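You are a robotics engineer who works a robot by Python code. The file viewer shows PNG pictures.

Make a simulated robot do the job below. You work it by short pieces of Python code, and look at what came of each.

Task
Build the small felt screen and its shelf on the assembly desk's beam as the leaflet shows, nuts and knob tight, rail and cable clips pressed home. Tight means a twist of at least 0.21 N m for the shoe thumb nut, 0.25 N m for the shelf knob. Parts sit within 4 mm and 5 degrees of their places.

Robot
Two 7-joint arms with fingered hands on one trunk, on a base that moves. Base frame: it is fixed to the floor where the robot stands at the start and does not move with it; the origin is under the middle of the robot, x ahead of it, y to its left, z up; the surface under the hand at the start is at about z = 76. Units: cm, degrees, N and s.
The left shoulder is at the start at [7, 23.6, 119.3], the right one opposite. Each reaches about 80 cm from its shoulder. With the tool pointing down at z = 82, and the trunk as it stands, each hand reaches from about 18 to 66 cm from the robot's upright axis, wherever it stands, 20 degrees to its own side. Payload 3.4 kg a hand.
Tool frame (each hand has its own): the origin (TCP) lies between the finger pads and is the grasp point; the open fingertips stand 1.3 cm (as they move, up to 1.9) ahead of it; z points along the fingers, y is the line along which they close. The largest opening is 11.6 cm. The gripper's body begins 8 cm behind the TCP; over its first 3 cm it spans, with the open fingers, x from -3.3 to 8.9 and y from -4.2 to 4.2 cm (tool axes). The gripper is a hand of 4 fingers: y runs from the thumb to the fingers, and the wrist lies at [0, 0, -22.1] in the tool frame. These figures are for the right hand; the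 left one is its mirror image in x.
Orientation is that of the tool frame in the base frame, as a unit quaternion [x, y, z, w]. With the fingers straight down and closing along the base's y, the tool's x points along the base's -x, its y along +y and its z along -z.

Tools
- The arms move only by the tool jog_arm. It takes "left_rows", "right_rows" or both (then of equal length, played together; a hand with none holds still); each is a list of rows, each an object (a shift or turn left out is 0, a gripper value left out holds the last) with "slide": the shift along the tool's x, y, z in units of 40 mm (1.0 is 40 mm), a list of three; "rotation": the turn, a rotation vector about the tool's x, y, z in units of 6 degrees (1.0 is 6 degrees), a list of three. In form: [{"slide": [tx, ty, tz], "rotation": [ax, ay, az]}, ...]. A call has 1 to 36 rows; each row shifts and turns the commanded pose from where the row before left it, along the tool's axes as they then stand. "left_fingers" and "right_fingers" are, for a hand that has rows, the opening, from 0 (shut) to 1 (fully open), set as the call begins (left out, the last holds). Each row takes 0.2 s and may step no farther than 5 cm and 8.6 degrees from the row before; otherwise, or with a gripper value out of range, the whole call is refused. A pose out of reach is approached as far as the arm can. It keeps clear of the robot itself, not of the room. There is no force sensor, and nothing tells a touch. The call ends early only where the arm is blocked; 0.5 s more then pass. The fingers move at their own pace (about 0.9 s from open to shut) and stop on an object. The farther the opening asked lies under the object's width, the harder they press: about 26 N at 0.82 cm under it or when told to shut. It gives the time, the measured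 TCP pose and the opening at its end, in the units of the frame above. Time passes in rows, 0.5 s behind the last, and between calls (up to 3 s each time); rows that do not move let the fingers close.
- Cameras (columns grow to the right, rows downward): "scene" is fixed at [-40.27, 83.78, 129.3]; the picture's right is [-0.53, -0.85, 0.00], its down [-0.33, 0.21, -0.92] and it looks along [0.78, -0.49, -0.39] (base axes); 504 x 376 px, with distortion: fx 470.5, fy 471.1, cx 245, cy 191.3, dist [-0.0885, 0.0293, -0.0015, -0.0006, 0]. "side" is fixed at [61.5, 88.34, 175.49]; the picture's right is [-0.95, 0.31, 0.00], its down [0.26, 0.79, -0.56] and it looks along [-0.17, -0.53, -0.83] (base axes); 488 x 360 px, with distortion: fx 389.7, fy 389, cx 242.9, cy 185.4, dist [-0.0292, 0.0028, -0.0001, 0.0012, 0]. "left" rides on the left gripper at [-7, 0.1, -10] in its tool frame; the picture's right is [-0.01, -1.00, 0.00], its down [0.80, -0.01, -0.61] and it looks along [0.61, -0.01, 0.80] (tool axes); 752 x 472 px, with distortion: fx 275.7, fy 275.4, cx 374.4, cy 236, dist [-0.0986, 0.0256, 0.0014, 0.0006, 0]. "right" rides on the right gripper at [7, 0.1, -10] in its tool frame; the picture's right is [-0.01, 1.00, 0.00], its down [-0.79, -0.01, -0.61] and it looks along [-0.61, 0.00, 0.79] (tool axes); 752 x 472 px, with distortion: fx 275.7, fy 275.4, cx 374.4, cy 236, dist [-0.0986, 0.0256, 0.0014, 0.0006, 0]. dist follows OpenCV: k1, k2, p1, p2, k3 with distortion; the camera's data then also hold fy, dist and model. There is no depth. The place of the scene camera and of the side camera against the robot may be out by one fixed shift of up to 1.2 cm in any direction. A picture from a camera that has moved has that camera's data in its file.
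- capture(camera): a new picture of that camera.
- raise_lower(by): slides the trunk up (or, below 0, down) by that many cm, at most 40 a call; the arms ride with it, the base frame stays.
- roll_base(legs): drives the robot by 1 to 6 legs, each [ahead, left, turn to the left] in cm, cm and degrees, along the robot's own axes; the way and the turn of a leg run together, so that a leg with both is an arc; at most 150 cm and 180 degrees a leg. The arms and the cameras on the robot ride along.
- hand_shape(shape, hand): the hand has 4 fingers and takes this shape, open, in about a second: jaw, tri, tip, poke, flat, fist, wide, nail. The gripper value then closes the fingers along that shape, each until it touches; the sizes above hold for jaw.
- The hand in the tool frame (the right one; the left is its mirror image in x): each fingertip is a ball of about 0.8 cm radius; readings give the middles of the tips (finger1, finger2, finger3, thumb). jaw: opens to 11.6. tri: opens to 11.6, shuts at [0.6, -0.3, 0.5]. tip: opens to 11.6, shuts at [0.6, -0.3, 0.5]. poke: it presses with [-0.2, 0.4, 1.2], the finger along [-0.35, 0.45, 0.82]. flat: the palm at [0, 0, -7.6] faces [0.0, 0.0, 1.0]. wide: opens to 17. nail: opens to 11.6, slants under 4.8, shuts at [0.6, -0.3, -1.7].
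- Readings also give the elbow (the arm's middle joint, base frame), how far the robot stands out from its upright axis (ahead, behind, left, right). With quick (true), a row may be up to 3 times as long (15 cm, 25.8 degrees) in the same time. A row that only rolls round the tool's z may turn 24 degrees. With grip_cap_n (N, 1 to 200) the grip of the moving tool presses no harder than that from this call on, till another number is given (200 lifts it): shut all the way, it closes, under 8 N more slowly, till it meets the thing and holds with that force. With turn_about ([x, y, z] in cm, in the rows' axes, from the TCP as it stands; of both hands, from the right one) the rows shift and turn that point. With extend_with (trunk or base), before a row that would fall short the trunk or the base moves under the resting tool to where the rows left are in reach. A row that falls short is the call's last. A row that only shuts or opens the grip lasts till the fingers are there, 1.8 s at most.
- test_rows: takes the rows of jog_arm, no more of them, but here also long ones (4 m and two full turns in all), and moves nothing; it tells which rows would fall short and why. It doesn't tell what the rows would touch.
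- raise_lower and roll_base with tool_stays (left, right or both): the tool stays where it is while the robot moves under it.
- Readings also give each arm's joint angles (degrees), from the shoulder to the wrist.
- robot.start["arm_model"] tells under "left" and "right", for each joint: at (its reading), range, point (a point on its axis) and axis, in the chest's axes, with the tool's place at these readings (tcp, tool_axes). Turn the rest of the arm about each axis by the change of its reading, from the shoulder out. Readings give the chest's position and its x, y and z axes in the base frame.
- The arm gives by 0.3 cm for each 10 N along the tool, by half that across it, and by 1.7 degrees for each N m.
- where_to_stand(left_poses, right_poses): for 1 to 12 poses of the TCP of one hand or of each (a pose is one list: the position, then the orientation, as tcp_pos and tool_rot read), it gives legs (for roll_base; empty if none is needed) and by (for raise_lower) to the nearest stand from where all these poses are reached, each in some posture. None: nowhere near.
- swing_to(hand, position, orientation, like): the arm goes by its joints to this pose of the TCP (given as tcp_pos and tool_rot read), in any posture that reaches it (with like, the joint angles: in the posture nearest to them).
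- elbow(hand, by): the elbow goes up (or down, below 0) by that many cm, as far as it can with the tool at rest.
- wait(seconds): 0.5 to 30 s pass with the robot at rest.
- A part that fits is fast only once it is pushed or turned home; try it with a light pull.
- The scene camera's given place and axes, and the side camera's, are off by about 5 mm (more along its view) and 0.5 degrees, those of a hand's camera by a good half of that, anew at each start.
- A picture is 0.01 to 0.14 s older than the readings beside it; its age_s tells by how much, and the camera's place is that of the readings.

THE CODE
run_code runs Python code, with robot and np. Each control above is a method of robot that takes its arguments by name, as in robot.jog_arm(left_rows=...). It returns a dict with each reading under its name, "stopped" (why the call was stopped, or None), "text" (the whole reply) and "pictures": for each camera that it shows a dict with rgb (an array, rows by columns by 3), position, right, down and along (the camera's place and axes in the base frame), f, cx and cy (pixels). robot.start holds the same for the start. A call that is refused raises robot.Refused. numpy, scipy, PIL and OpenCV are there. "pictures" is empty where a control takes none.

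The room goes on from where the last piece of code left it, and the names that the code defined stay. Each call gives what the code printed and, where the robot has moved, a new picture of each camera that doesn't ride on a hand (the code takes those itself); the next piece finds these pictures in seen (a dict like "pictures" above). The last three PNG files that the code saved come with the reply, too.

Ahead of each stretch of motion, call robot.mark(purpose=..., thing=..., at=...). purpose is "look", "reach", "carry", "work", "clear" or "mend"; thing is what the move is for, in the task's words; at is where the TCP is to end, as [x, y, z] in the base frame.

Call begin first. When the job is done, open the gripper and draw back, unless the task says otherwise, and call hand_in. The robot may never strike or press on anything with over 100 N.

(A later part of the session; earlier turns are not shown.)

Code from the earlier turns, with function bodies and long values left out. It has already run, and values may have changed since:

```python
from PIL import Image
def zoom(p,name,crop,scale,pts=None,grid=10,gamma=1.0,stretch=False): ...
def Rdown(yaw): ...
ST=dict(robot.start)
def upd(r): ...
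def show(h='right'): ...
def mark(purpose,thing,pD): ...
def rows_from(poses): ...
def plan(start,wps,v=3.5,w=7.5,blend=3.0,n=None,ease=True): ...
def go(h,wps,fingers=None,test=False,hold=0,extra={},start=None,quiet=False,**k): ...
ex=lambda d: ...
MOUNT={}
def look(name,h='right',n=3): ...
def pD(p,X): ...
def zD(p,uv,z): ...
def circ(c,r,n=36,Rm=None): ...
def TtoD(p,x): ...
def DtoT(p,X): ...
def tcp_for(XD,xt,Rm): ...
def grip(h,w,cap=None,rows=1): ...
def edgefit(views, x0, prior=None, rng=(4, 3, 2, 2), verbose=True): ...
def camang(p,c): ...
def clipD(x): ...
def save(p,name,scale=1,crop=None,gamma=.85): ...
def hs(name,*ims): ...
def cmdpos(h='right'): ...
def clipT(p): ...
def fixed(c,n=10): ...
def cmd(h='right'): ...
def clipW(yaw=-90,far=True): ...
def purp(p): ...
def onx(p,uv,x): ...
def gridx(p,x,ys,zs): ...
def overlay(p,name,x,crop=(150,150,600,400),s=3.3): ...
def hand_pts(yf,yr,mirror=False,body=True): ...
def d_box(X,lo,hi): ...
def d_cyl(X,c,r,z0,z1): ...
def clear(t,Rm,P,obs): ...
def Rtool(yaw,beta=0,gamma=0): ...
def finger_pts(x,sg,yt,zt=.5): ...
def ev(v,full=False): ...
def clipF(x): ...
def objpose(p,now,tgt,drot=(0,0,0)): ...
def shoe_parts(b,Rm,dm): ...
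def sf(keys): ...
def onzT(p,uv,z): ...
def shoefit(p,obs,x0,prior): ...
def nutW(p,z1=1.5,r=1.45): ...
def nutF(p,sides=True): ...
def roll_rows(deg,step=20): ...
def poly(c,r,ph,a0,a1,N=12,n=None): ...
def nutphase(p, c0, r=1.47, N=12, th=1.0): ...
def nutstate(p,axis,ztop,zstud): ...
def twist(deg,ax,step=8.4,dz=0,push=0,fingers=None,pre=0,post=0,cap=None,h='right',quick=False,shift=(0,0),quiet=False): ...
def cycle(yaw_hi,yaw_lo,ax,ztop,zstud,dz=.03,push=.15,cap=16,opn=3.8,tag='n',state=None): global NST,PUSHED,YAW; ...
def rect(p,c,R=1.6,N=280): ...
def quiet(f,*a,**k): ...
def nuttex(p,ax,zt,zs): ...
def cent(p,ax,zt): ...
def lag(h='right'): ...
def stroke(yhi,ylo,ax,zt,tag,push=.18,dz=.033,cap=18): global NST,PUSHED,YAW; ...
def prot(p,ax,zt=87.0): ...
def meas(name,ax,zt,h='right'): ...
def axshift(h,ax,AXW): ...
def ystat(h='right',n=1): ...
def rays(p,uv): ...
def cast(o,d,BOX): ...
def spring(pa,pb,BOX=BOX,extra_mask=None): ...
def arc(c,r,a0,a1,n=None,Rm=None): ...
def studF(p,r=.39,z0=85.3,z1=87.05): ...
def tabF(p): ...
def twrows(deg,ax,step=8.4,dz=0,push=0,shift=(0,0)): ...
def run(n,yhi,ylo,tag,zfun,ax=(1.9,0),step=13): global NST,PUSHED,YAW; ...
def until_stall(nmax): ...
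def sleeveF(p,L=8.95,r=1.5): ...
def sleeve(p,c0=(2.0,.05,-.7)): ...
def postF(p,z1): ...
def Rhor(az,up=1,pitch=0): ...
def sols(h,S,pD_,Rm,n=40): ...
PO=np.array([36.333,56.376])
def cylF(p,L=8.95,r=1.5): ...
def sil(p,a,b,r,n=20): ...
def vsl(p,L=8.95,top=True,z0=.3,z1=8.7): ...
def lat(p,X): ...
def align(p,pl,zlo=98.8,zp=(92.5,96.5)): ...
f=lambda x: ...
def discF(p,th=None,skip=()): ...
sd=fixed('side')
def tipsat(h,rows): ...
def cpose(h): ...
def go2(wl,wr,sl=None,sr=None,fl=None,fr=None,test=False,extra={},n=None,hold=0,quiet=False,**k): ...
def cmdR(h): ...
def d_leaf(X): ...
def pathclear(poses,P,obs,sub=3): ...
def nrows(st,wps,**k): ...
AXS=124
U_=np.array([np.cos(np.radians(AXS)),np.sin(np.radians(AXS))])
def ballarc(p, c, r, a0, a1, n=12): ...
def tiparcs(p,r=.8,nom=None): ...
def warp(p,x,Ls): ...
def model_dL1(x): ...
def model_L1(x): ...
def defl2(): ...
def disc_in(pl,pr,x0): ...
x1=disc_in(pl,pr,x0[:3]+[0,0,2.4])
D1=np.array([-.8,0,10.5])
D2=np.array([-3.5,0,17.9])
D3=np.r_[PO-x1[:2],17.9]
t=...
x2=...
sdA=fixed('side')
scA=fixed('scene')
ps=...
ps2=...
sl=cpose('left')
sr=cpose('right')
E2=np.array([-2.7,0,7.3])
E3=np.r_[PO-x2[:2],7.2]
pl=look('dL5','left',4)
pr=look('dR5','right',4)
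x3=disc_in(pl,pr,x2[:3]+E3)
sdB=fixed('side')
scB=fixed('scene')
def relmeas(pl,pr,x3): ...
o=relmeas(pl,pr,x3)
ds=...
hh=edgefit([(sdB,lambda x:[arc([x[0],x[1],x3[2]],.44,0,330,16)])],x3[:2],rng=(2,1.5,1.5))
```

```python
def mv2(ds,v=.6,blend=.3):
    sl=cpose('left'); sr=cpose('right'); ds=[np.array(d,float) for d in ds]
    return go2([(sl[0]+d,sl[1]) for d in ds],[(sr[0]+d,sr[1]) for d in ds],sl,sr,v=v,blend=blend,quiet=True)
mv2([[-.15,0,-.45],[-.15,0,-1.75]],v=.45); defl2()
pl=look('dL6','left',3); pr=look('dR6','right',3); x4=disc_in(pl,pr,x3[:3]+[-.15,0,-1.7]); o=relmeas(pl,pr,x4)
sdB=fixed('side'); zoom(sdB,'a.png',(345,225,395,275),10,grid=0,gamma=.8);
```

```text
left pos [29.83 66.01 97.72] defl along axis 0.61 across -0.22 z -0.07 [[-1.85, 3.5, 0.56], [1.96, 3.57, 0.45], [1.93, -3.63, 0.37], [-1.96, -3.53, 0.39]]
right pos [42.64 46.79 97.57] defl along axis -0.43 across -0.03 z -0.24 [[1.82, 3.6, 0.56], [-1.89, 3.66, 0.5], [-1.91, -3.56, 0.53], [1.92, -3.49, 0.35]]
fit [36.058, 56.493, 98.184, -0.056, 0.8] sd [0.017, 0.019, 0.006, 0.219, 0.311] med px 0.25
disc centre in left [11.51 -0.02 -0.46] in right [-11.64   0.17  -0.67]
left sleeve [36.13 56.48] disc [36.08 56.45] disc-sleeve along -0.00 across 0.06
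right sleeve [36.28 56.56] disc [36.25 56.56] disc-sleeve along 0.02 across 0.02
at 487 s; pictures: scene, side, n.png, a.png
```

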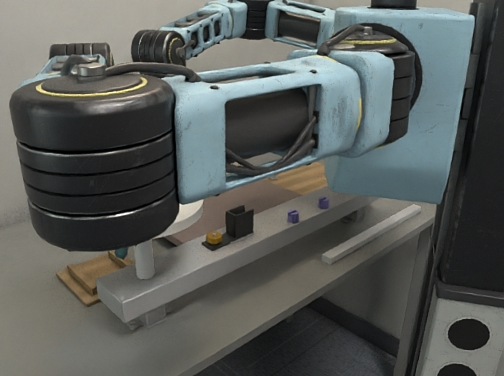

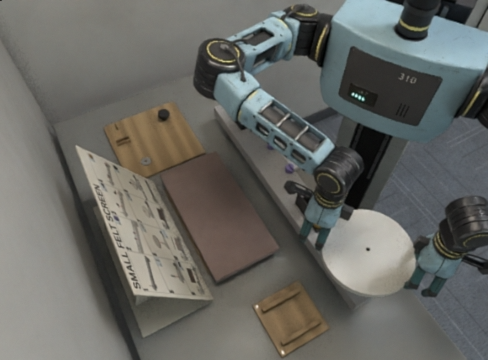

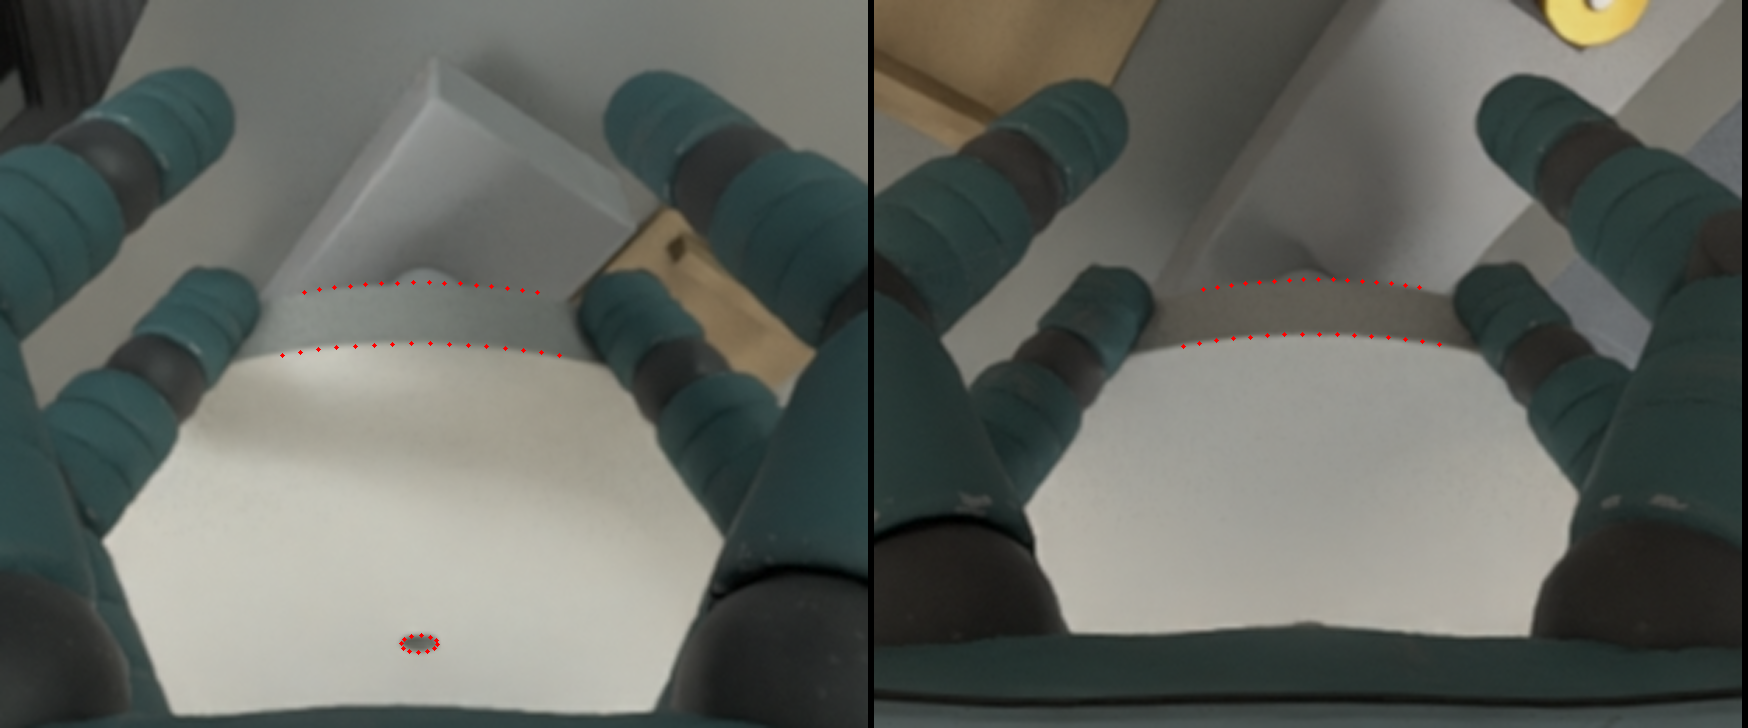

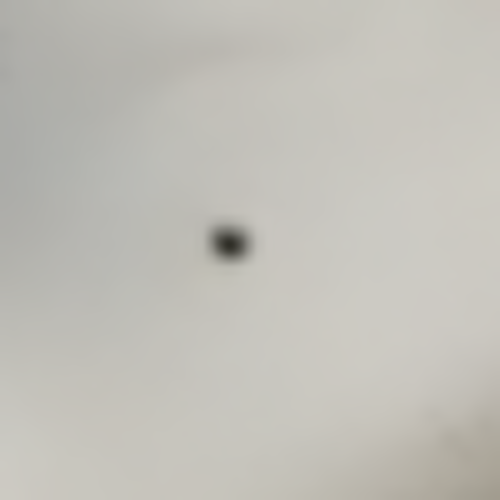

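```python
mv2([[0,0,-2.95]],v=.7); defl2()
pl=look('dL7','left',3); pr=look('dR7','right',3); x5=disc_in(pl,pr,x4[:3]+[0,0,-2.7])
```

```text
left pos [29.77 65.93 95.07] defl along axis 0.58 across -0.10 z 0.25 [[-1.85, 3.5, 0.56], [1.96, 3.57, 0.45], [1.92, -3.57, 0.56], [-1.96, -3.53, 0.39]]
right pos [42.61 46.81 94.87] defl along axis -0.38 across -0.06 z 0.06 [[1.82, 3.6, 0.56], [-1.93, 3.4, 0.48], [-1.91, -3.56, 0.53], [1.92, -3.49, 0.35]]
fit [36.11, 56.35, 95.519, -0.221, 0.177] sd [0.027, 0.024, 0.005, 0.194, 0.336] med px 0.2
disc centre in left [11.56 -0.04 -0.47] in right [-11.55   0.12  -0.71]
at 489 s; pictures: scene, side, n.png
```

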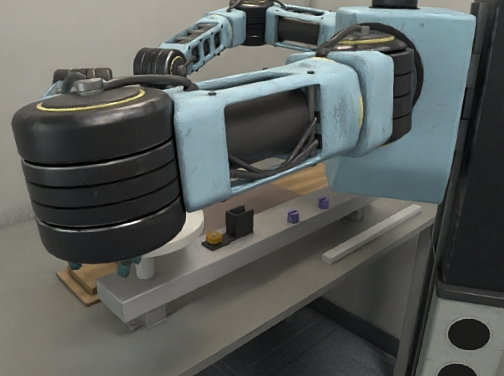

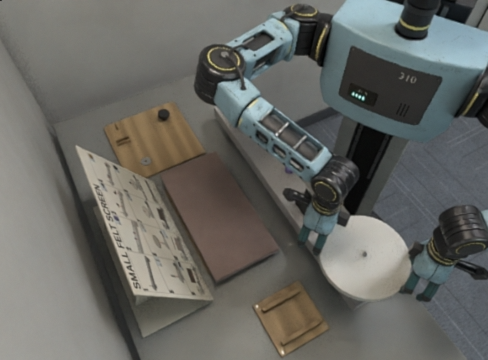

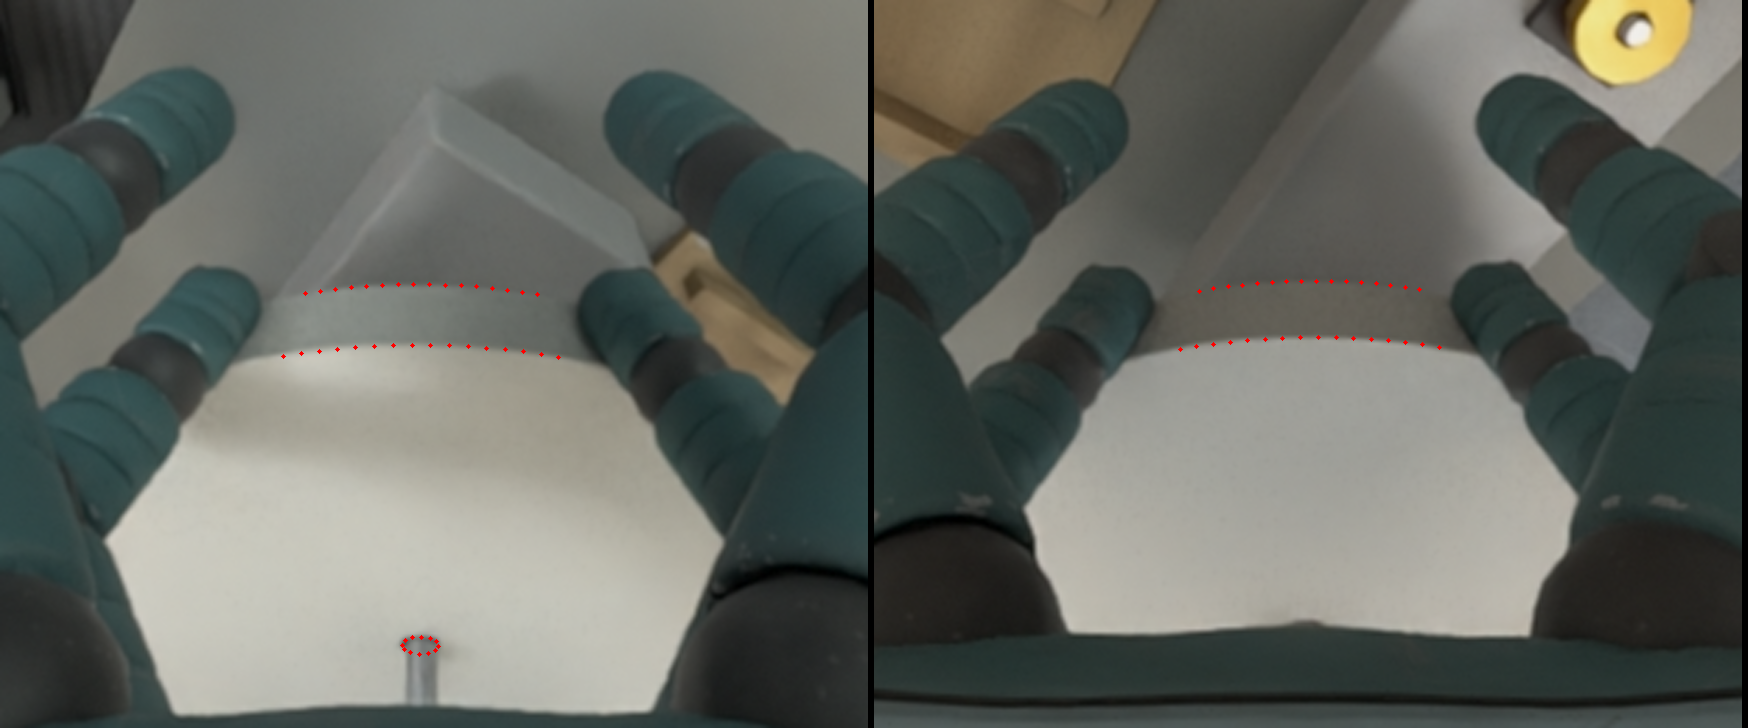

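```python
sl=cpose('left'); sr=cpose('right'); U3=np.r_[U_,0]
mark('clear','shelf',[49,36,101])
wl=[(sl[0]+U3*1.2,sl[1]),(sl[0]+U3*3.2+[0,0,.3],sl[1]),(np.r_[PO+U_*18.5,105],sl[1])]
wr=[(sr[0]-U3*1.2,sr[1]),(sr[0]-U3*3.2+[0,0,.3],sr[1]),([49,36,101],Rdown(115))]
sL=plan(sl,wl[:2],v=1,n=4,ease=False)[:-1]+plan(wl[1],wl[2:],n=6); sR=plan(sr,wr[:2],v=1,n=4,ease=False)[:-1]+plan(wr[1],wr[2:],n=6)
r=upd(robot.jog_arm(left_rows=rows_from(sL),right_rows=rows_from(sR))); print(r['stopped']); show('left'); show('right')
mark('reach','washer',[67.25,-4.9,77.5])
r=upd(robot.hand_shape(shape='nail',hand='right')); print(ST['right_fingertips'],ST['right_width'])
pl=look('L4','left',4)
def f(x):
    c=np.array(x[:3]); Rm=ex([x[3],x[4],0]); return [arc(c,10,AXS-28,AXS+28,24,Rm=Rm),arc(c+Rm@[0,0,-1.58],10,AXS-25,AXS+25,24,Rm=Rm),arc(c,10,AXS+135,AXS+225,30,Rm=Rm)]
x6=edgefit([(pl,f)],[*PO,95.5,0,0],prior=[1,1,1,3,3],rng=(5,3,2))
zoom(pl,'n.png',(200,170,550,400),3.5,grid=0,gamma=.8,pts=pD(pl,np.vstack(f(x6)+[[[*PO,97.13]]])));
```

```text
None
left t 491.9 pD [ 26.1   71.84 104.93] rpy [  0.06   0.15 124.21] w 5.46 q [93.3, 77.0, -78.7, 121.6, -81.6, 101.9, 49.7] elbow [ -3.25  76.7  120.69] chest z 119.51
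right t 491.9 pD [ 48.95  36.08 100.93] rpy [ -0.15   0.05 114.87] w 5.45 q [108.8, 42.0, -103.4, 115.7, -77.9, 83.5, 76.5] elbow [ 52.     5.59 125.94] chest z 119.51
[[1.94, 6.46, 0.46], [-1.9, 6.42, 0.46], [-1.9, -6.47, 0.46], [1.88, -6.65, 0.55]] 11.52
fit [36.213, 56.225, 95.281, -0.492, -0.435] sd [0.049, 0.071, 0.077, 0.19, 0.163] med px 0.1
at 493 s; pictures: scene, side, n.png
```

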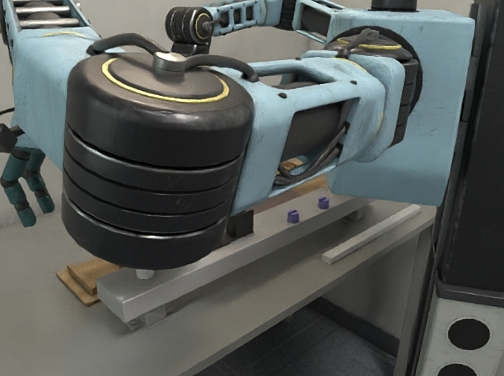

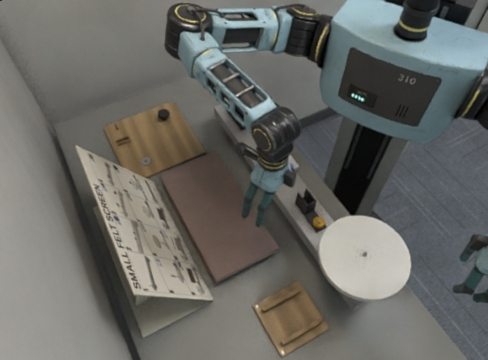

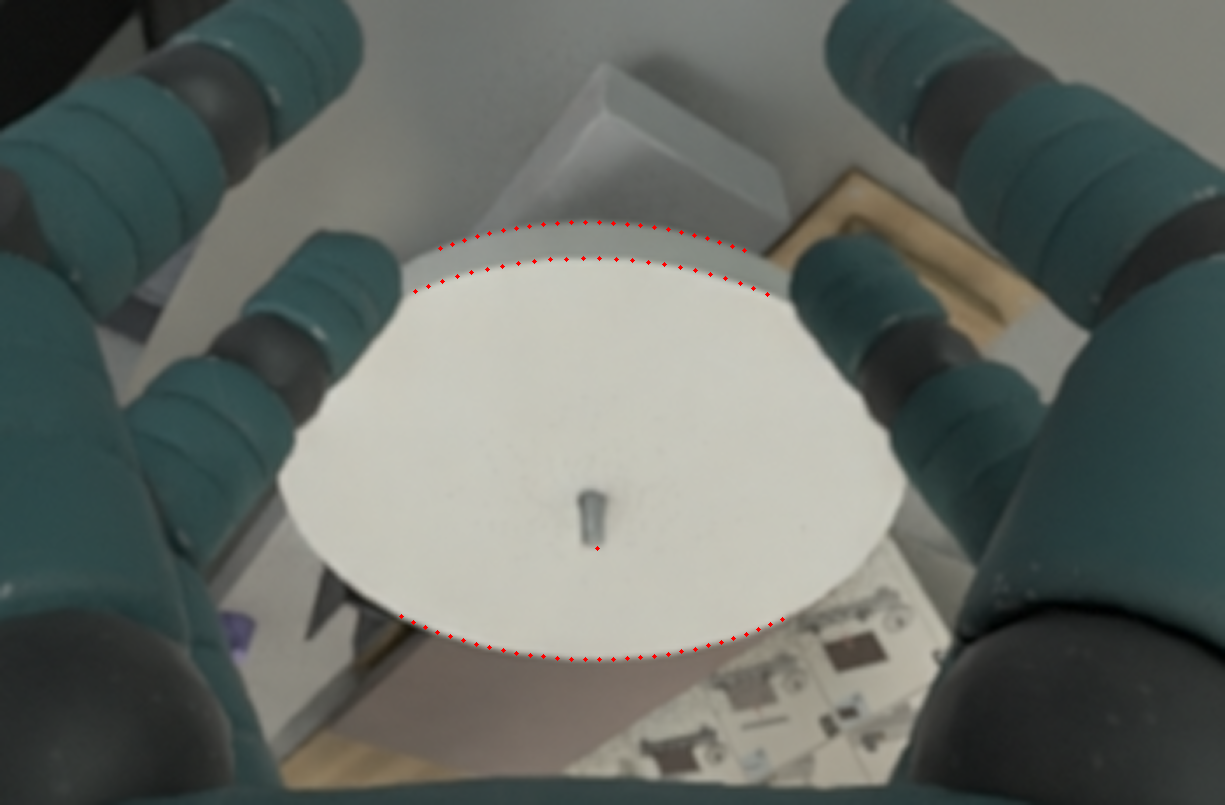

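```python
WS=np.array([67.25,-6.79,76.85]); st=cpose('right')
go('right',[([57,8,96],Rdown(98)),([66,-4.9,88],Rdown(90)),([67.25,-4.9,81.0],Rdown(90))],start=st,v=4,w=8,fingers=4.2/11.6); print(ST['right_fingertips'],ST['right_width'])
p=look('w1',n=4)
xw=edgefit([(p,lambda x:[arc(x[:3],x[3],0,350,40),arc(x[:3],x[4],0,340,14)])],np.r_[WS,1.6,.45],prior=[1,1,.01,.2,.1],rng=(8,5,3,2)); print(DtoT(p,xw[:3]),p['tool'][0],cmd('right'))
zoom(p,'n.png',(240,60,520,330),4,grid=0,gamma=.8,pts=pD(p,circ(xw[:3],xw[3],12)));
```

```text
right t 497.1 pD [67.47 -4.89 81.01] rpy [ 0.23 -0.1  90.31] w 4.11 q [92.4, 89.0, -121.6, 83.5, -86.2, 61.1, 23.3] elbow [ 41.74 -13.01 117.6 ] chest z 119.29
[[1.92, 2.68, -1.49], [-1.88, 2.72, -1.51], [-1.92, -2.65, -1.46], [1.98, -2.68, -1.58]] 4.11
fit [67.34, -6.703, 76.85, 1.578, 0.45] sd [0.005, 0.006, 0.01, 0.004, 0.007] med px 0.12
[1.78 0.15 4.18] [67.5  -4.92 81.03] [67.29 -4.84 81.06]
at 497 s; pictures: scene, side, n.png
```

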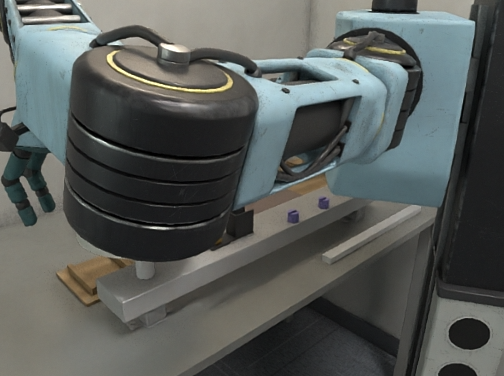

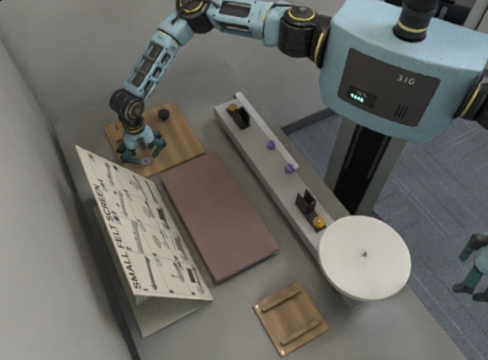

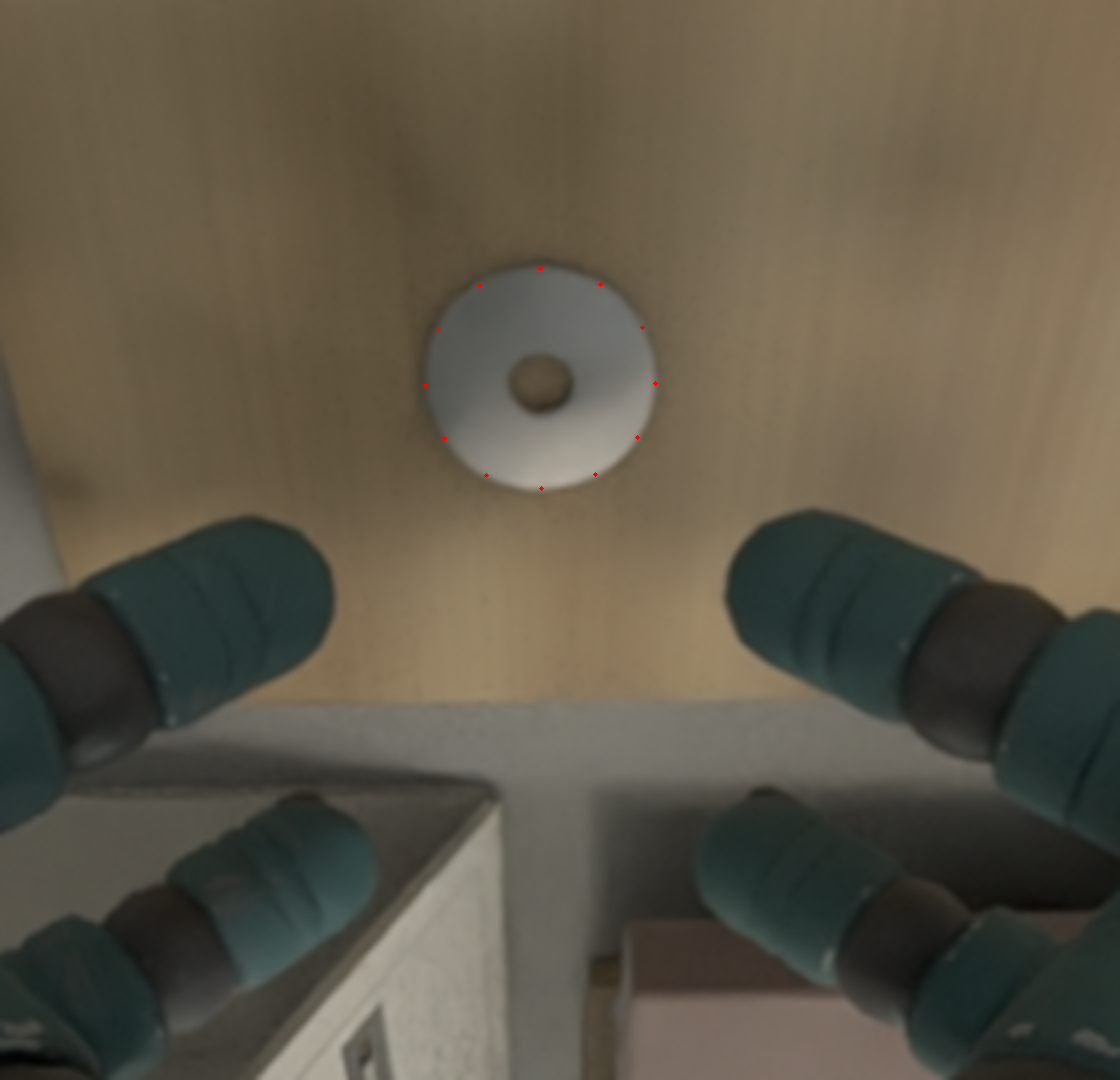

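```python
for uv in([316.2,258],[431.2,257]):
    o=np.array(MOUNT['right'][0]); X=DtoT(p,zD(p,uv,78)); 
    for xx in(-1.9,-1.5): print(xx,o+(X-o)*(xx-o[0])/(X[0]-o[0]))
WS=zD(p,pD(p,[xw[:3]])[0],76.72); print(WS)
st=cpose('right'); tgt=tcp_for(WS,[1.92,0,0],Rdown(90))
go('right',[(np.r_[tgt[:2]-[.06,0],76.55],Rdown(90))],start=st,v=1.3); YAW=90; ystat()
p=look('w2',n=3); xw=edgefit([(p,lambda x:[arc(x[:3],1.595,0,350,40),arc(x[:3],.455,0,340,14)])],WS,prior=[1,1,.3],rng=(6,4,3,2)); print(DtoT(p,xw[:3]))
zoom(p,'n.png',(270,110,480,300),5,grid=0,gamma=.7);
```

```text
-1.9 [-1.9  -2.87 -0.07]
-1.5 [-1.5  -2.74 -0.52]
-1.9 [-1.9   2.94 -0.09]
-1.5 [-1.5   2.82 -0.54]
[67.34 -6.65 76.72]
right t 498.8 pD [67.43 -4.69 76.56] rpy [ 0.25  0.06 90.06] w 4.11 q [85.4, 82.6, -124.4, 77.8, -80.9, 52.0, 22.1] elbow [ 43.61 -11.22 117.12] chest z 119.29
  lag 0.06 defl(tool) [-0.03 -0.12 -0.05] w 4.11 [[1.92, 2.68, -1.49], [-1.88, 2.72, -1.51], [-1.92, -2.65, -1.46], [1.98, -2.68, -1.58]]
fit [67.243, -6.772, 76.772] sd [0.005, 0.011, 0.022] med px 0.14
[ 2.09  0.15 -0.25]
at 499 s; pictures: scene, side, n.png
```

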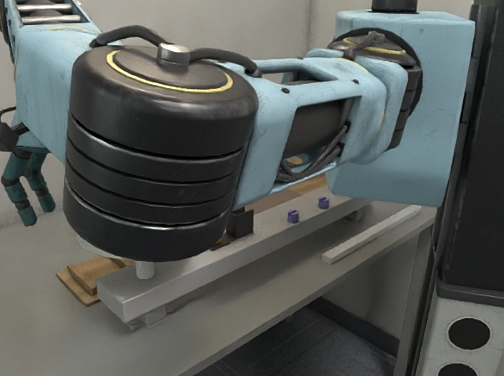

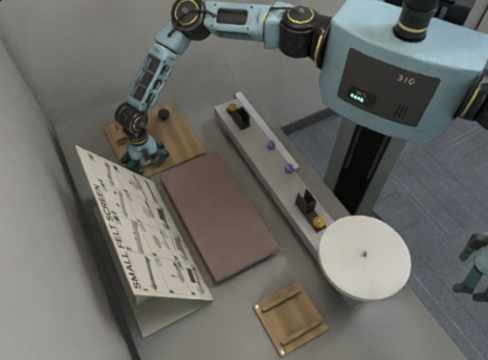

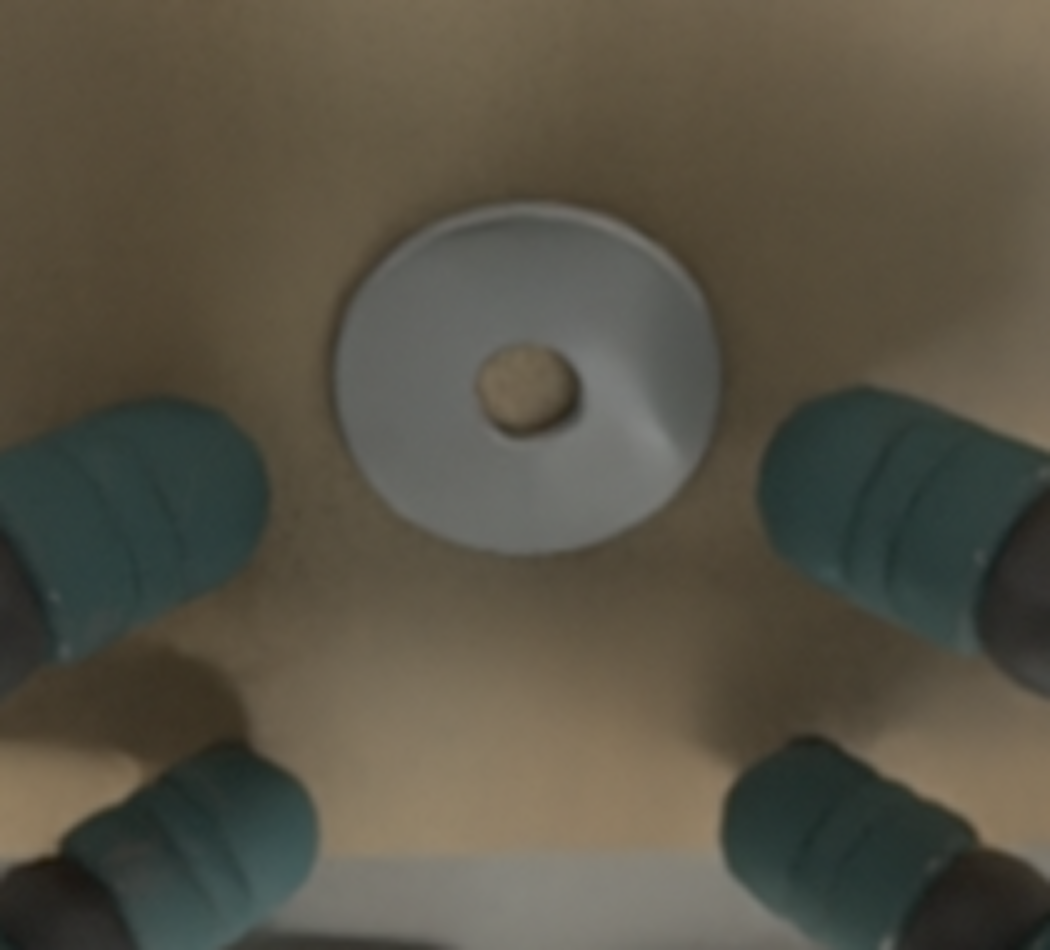

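```python
r=upd(robot.jog_arm(right_rows=[{'slide':[.17/4,.13/4,.15/4]},{'slide':[0,0,.25/4]},{'slide':[0,0,.2/4]}])); ystat()
p2=look('w3',n=3); xw2=edgefit([(p2,lambda x:[arc(x[:3],1.595,camang(p2,WS)+60,camang(p2,WS)+300,30),arc(x[:3],.455,0,340,14)])],xw,prior=[1,1,.3],rng=(4,3,2)); print(DtoT(p2,xw2[:3]),p2['tool'][0],cmd('right'))
zoom(p2,'n.png',(270,110,480,300),5,grid=0,gamma=.7);
```

```text
lag 0.06 defl(tool) [ 0.01 -0.1  -0.16] w 4.05 [[1.91, 2.6, -1.61], [-1.89, 2.76, -1.54], [-1.9, -2.71, -1.63], [1.98, -2.68, -1.58]]
fit [67.227, -6.662, 76.648] sd [0.005, 0.022, 0.031] med px 0.24
[ 1.77 -0.02 -0.51] [67.21 -4.89 76.14] [67.18 -4.91 75.91]
at 500 s; pictures: scene, side, n.png
```

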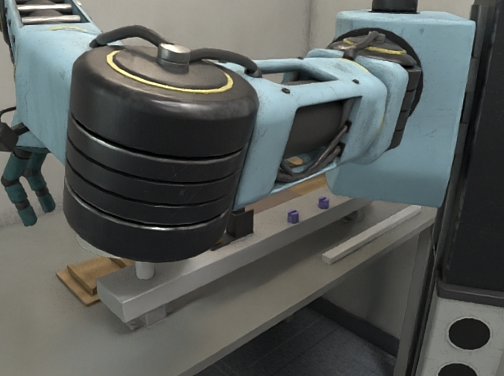

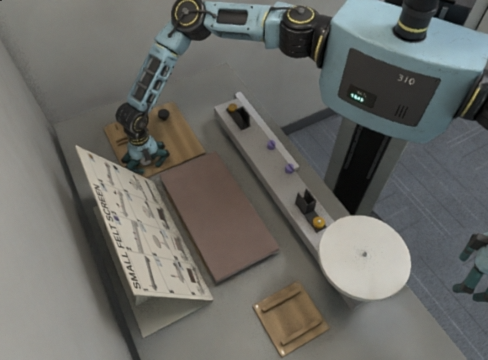

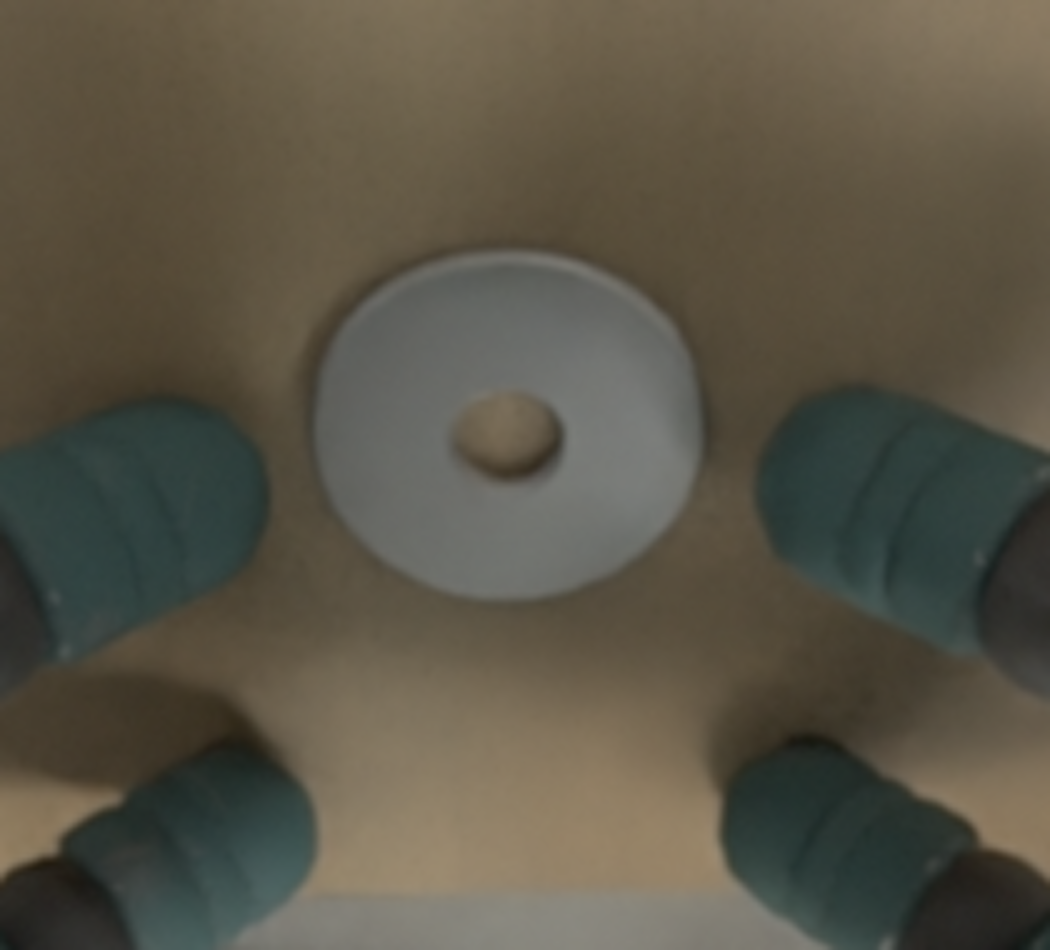

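```python
grip('right',0,cap=5,rows=6); ystat()
p3=look('w4',n=3)
mark('carry','washer',[36.3,58.3,95.6])
r=upd(robot.jog_arm(right_rows=[{'slide':[0,0,-.2]}]*3)); ystat()
p4=look('w5',n=3)
hs('n.png',*[zoom(q,None,(280,110,470,300),4,grid=0,gamma=.7) for q in(p3,p4)])
```

```text
t 501.6 width 1.3 [[1.87, 1.89, -1.82], [-1.89, 0.75, -1.81], [-1.88, -0.65, -1.8], [1.91, -1.68, -1.8]]
  lag 0.22 defl(tool) [-0.13 -0.05 -0.17] w 1.3 [[1.87, 1.89, -1.82], [-1.89, 0.75, -1.81], [-1.88, -0.65, -1.8], [1.91, -1.68, -1.8]]
  lag 0.22 defl(tool) [-0.11  0.02 -0.01] w 1.24 [[1.85, 1.93, -1.69], [-1.92, 0.48, -1.87], [-1.85, -0.63, -1.89], [1.87, -1.68, -1.7]]
at 503 s; pictures: scene, side, n.png
```

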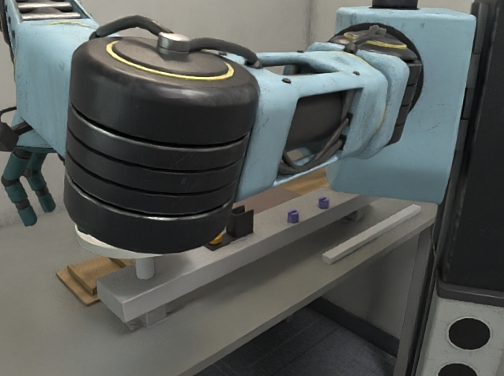

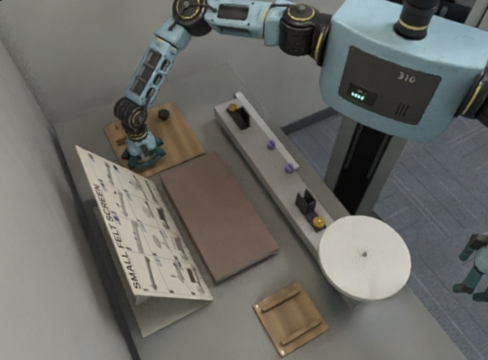

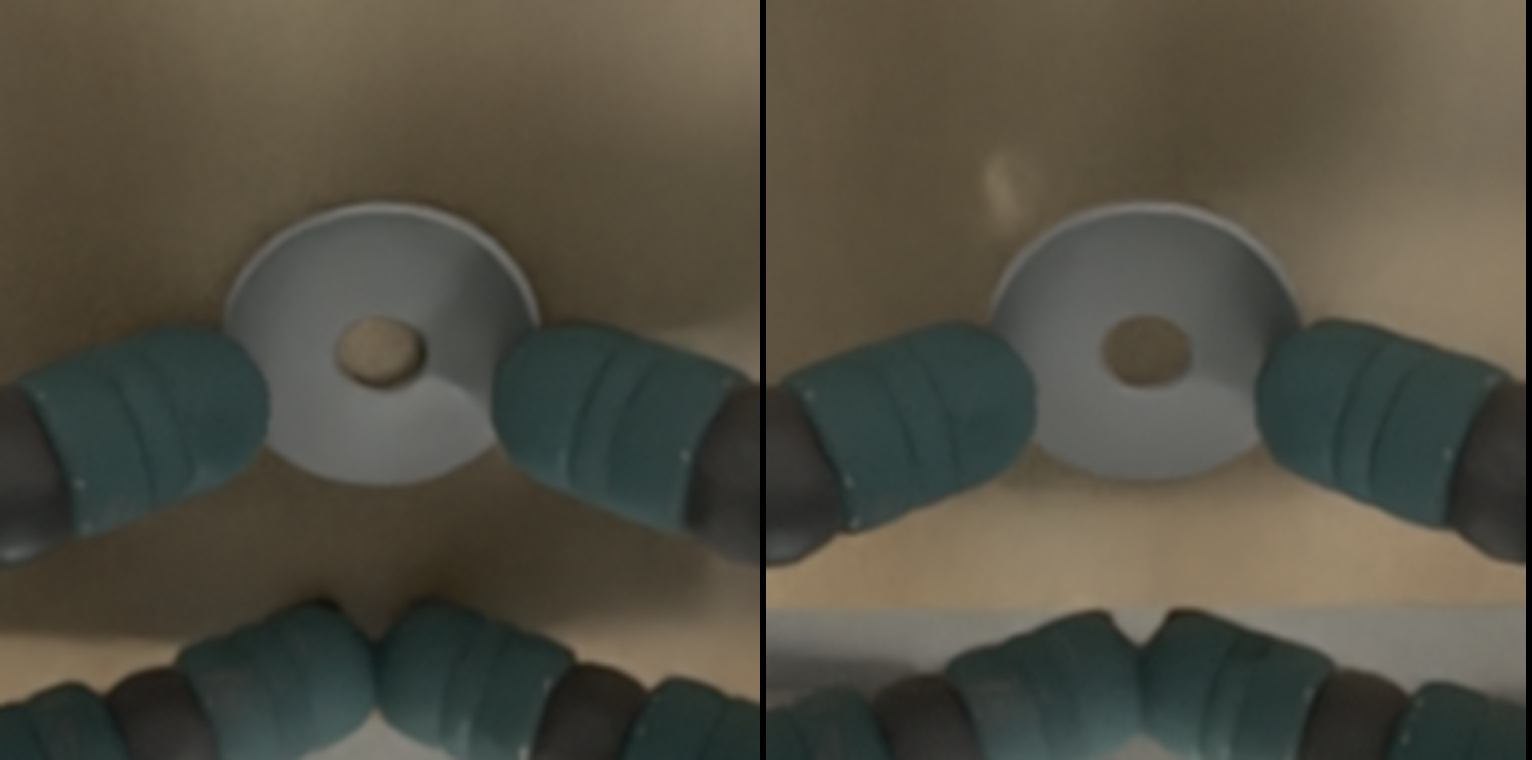

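```python
def washF(p):
    def f(x):
        c=np.array(x[:3]); an=camang(p,c); Rm=ex([x[3],x[4],0]); return [arc(c,1.58,an+135,an+225,20,Rm=Rm),arc(c+Rm@[0,0,-.18],1.59,an-65,an+65,24,Rm=Rm),arc(c,.455,an-70,an+70,10,Rm=Rm),arc(c+Rm@[0,0,-.18],.455,an+110,an+250,10,Rm=Rm)]
    return f
def washer(p,c0=(1.95,.05,-.55)):
    x=edgefit([(p,washF(p))],np.r_[TtoD(p,c0)[0],0,0],prior=[1,1,.1,6,6],rng=(5,3,2,1.5)); print('washer in tool',DtoT(p,x[:3])); return x
xa=washer(p3); xb=washer(p4)
st=cpose('right')
go('right',[(st[0]+[0,0,4],Rdown(90)),([62,2,90],Rdown(90)),([55,14,96],Rdown(90))],start=st,v=2.8,w=8)
p5=look('w6',n=3); xc=washer(p5)
hs('n.png',*[zoom(q,None,(310,130,440,260),5,grid=0,gamma=.7,pts=pD(q,np.vstack(washF(q)(x_)))) for q,x_ in((p4,xb),(p5,xc))])
```

```text
fit [67.13, -6.775, 77.076, -3.311, -0.531] sd [0.005, 0.022, 0.047, 0.674, 0.546] med px 0.14
washer in tool [ 1.95  0.13 -0.99]
fit [67.13, -6.622, 78.948, -1.375, 2.506] sd [0.008, 0.029, 0.058, 0.79, 0.735] med px 0.24
washer in tool [ 1.8   0.08 -0.64]
right t 506.1 pD [55.2  14.21 96.18] rpy [ 0.07 -0.09 90.22] w 1.23 q [95.6, 90.3, -98.5, 129.5, -91.8, 87.8, 69.1] elbow [ 41.54 -13.43 119.49] chest z 119.69
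fit [55.023, 12.73, 96.164, 6.099, 0.113] sd [0.007, 0.028, 0.058, 1.008, 1.067] med px 0.24
washer in tool [ 1.51  0.12 -0.06]
at 506 s; pictures: scene, side, n.png
```

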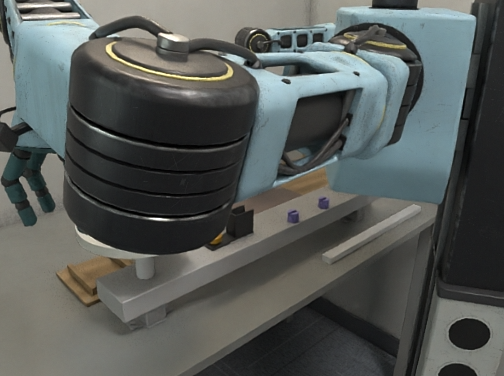

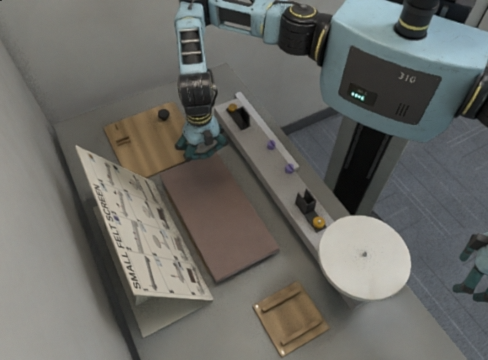

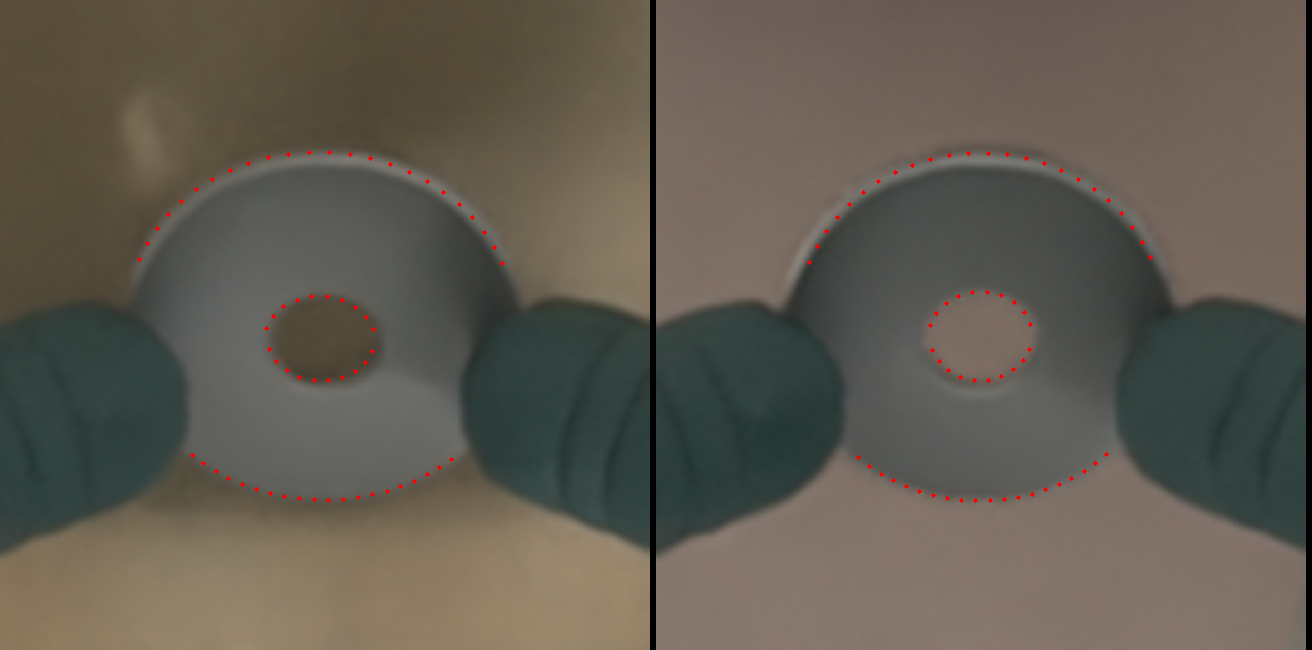

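```python
PO2=np.array([36.25,56.42]); st=cpose('right'); tW=tcp_for([*PO2,98.0],[1.85,.1,-.6],Rdown(90)); print(tW)
go('right',[([42,42,101.5],Rdown(90)),(tW+[0,0,2.5],Rdown(90)),(tW,Rdown(90))],start=st,v=2.8,w=8,blend=2)
p=look('w7',n=4); pl=look('L5','left',4)
c=pD(pl,[[*PO2,97.1]])[0]
hs('n.png',zoom(p,None,(320,125,430,240),7,grid=10,gamma=.8,pts=pD(p,[[*PO2,97.1],[*PO2,95.5]])),zoom(pl,None,(c[0]-40,c[1]-35,c[0]+40,c[1]+45),10.06,grid=10,gamma=.8,pts=pD(pl,[[*PO2,97.1],[*PO2,95.5]]))[:805])
```

```text
[36.35 58.27 97.4 ]
right t 511.4 pD [36.21 58.39 97.32] rpy [ 0.16 -0.02 90.22] w 1.23 q [95.4, -10.2, -96.0, 71.6, -82.7, 84.9, 111.0] elbow [ 44.39  28.72 122.13] chest z 119.78
at 511 s; pictures: scene, side, n.png
```

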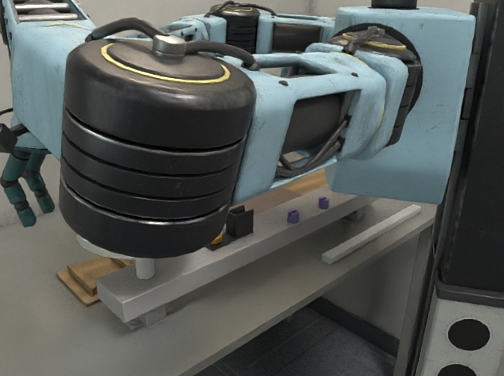

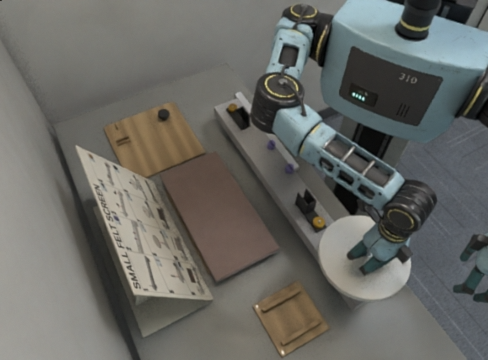

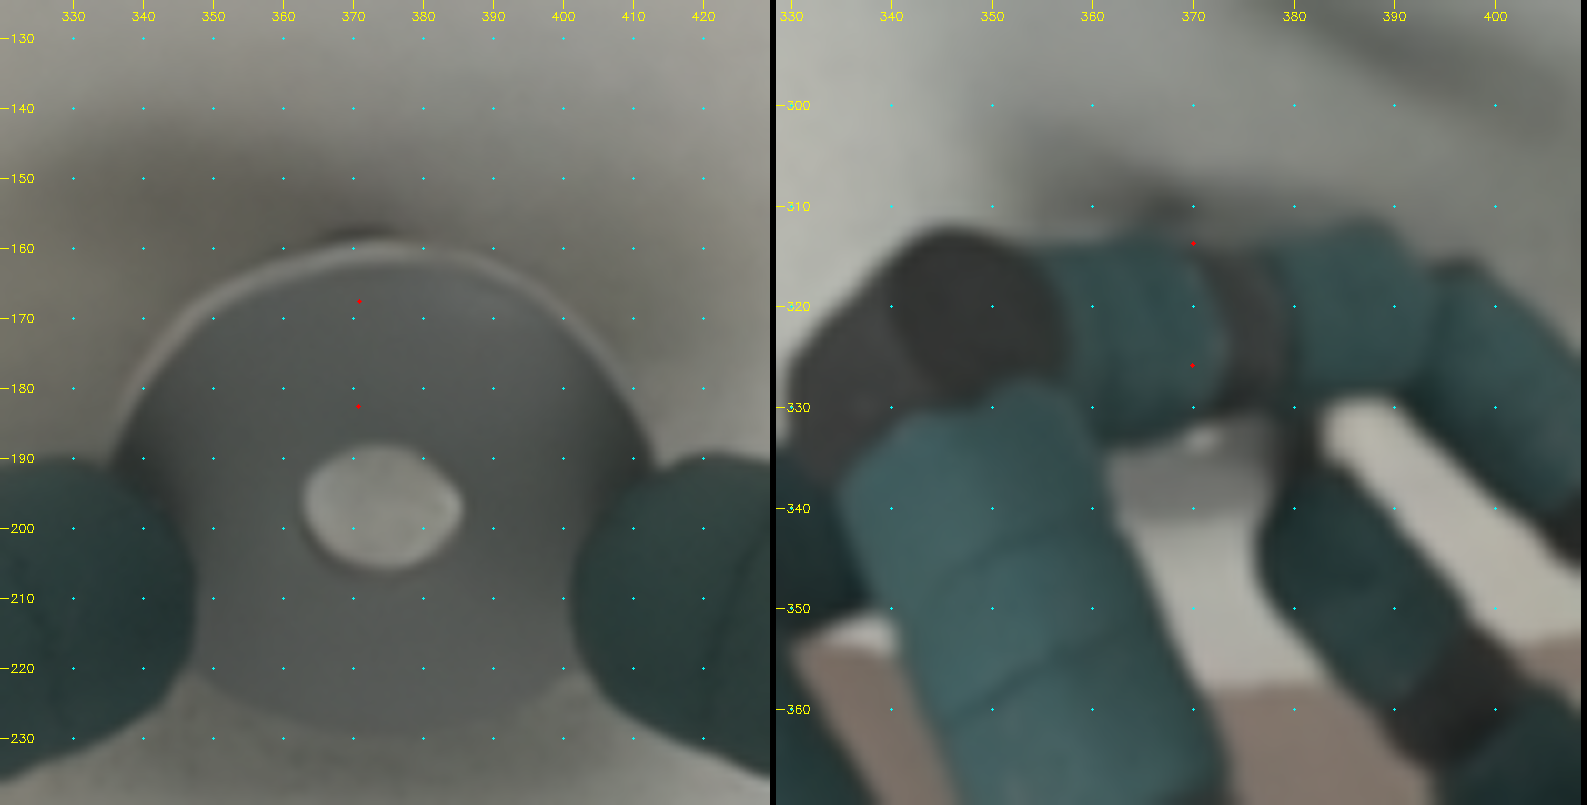

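```python
def rimF(p,segs,z=95.5):
    return lambda x:[arc([x[0],x[1],x[2]],9.98,a,b,24) for a,b in segs]
Image.fromarray(np.clip(p['rgb'],0,255).astype(np.uint8)).save('b.png')
segs=[(-60,15),(165,240),(75,105)]
xr_=edgefit([(p,rimF(p,segs))],[*PO2,95.5],prior=[1,1,.3],rng=(6,4,2,2))
hn=zD(p,[371.5,157.3],95.5); print('hole near edge ->',hn+[0,.445,0])
for zt in(-.7,-.55,-.4):
    w=zD(p,[374.3,197.6],p['tool'][0][2]-zt); print(zt,w,DtoT(p,w))
zoom(p,'b.png',(0,0,752,400),1.8,grid=0,gamma=.8,pts=pD(p,np.vstack(rimF(p,segs)(xr_))));
print(cmd('right'),p['tool'][0])
```

```text
fit [36.193, 56.433, 95.407] sd [0.004, 0.01, 0.007] med px 0.11
hole near edge -> [36.21 56.35 95.5 ]
-0.7 [36.11 56.59 98.1 ] [ 1.88  0.11 -0.7 ]
-0.55 [36.11 56.68 97.95] [ 1.8   0.11 -0.55]
-0.4 [36.11 56.76 97.8 ] [ 1.71  0.11 -0.4 ]
[36.3  58.27 97.51] [36.21 58.47 97.4 ]
at 511 s; pictures: scene, side, b.png
```

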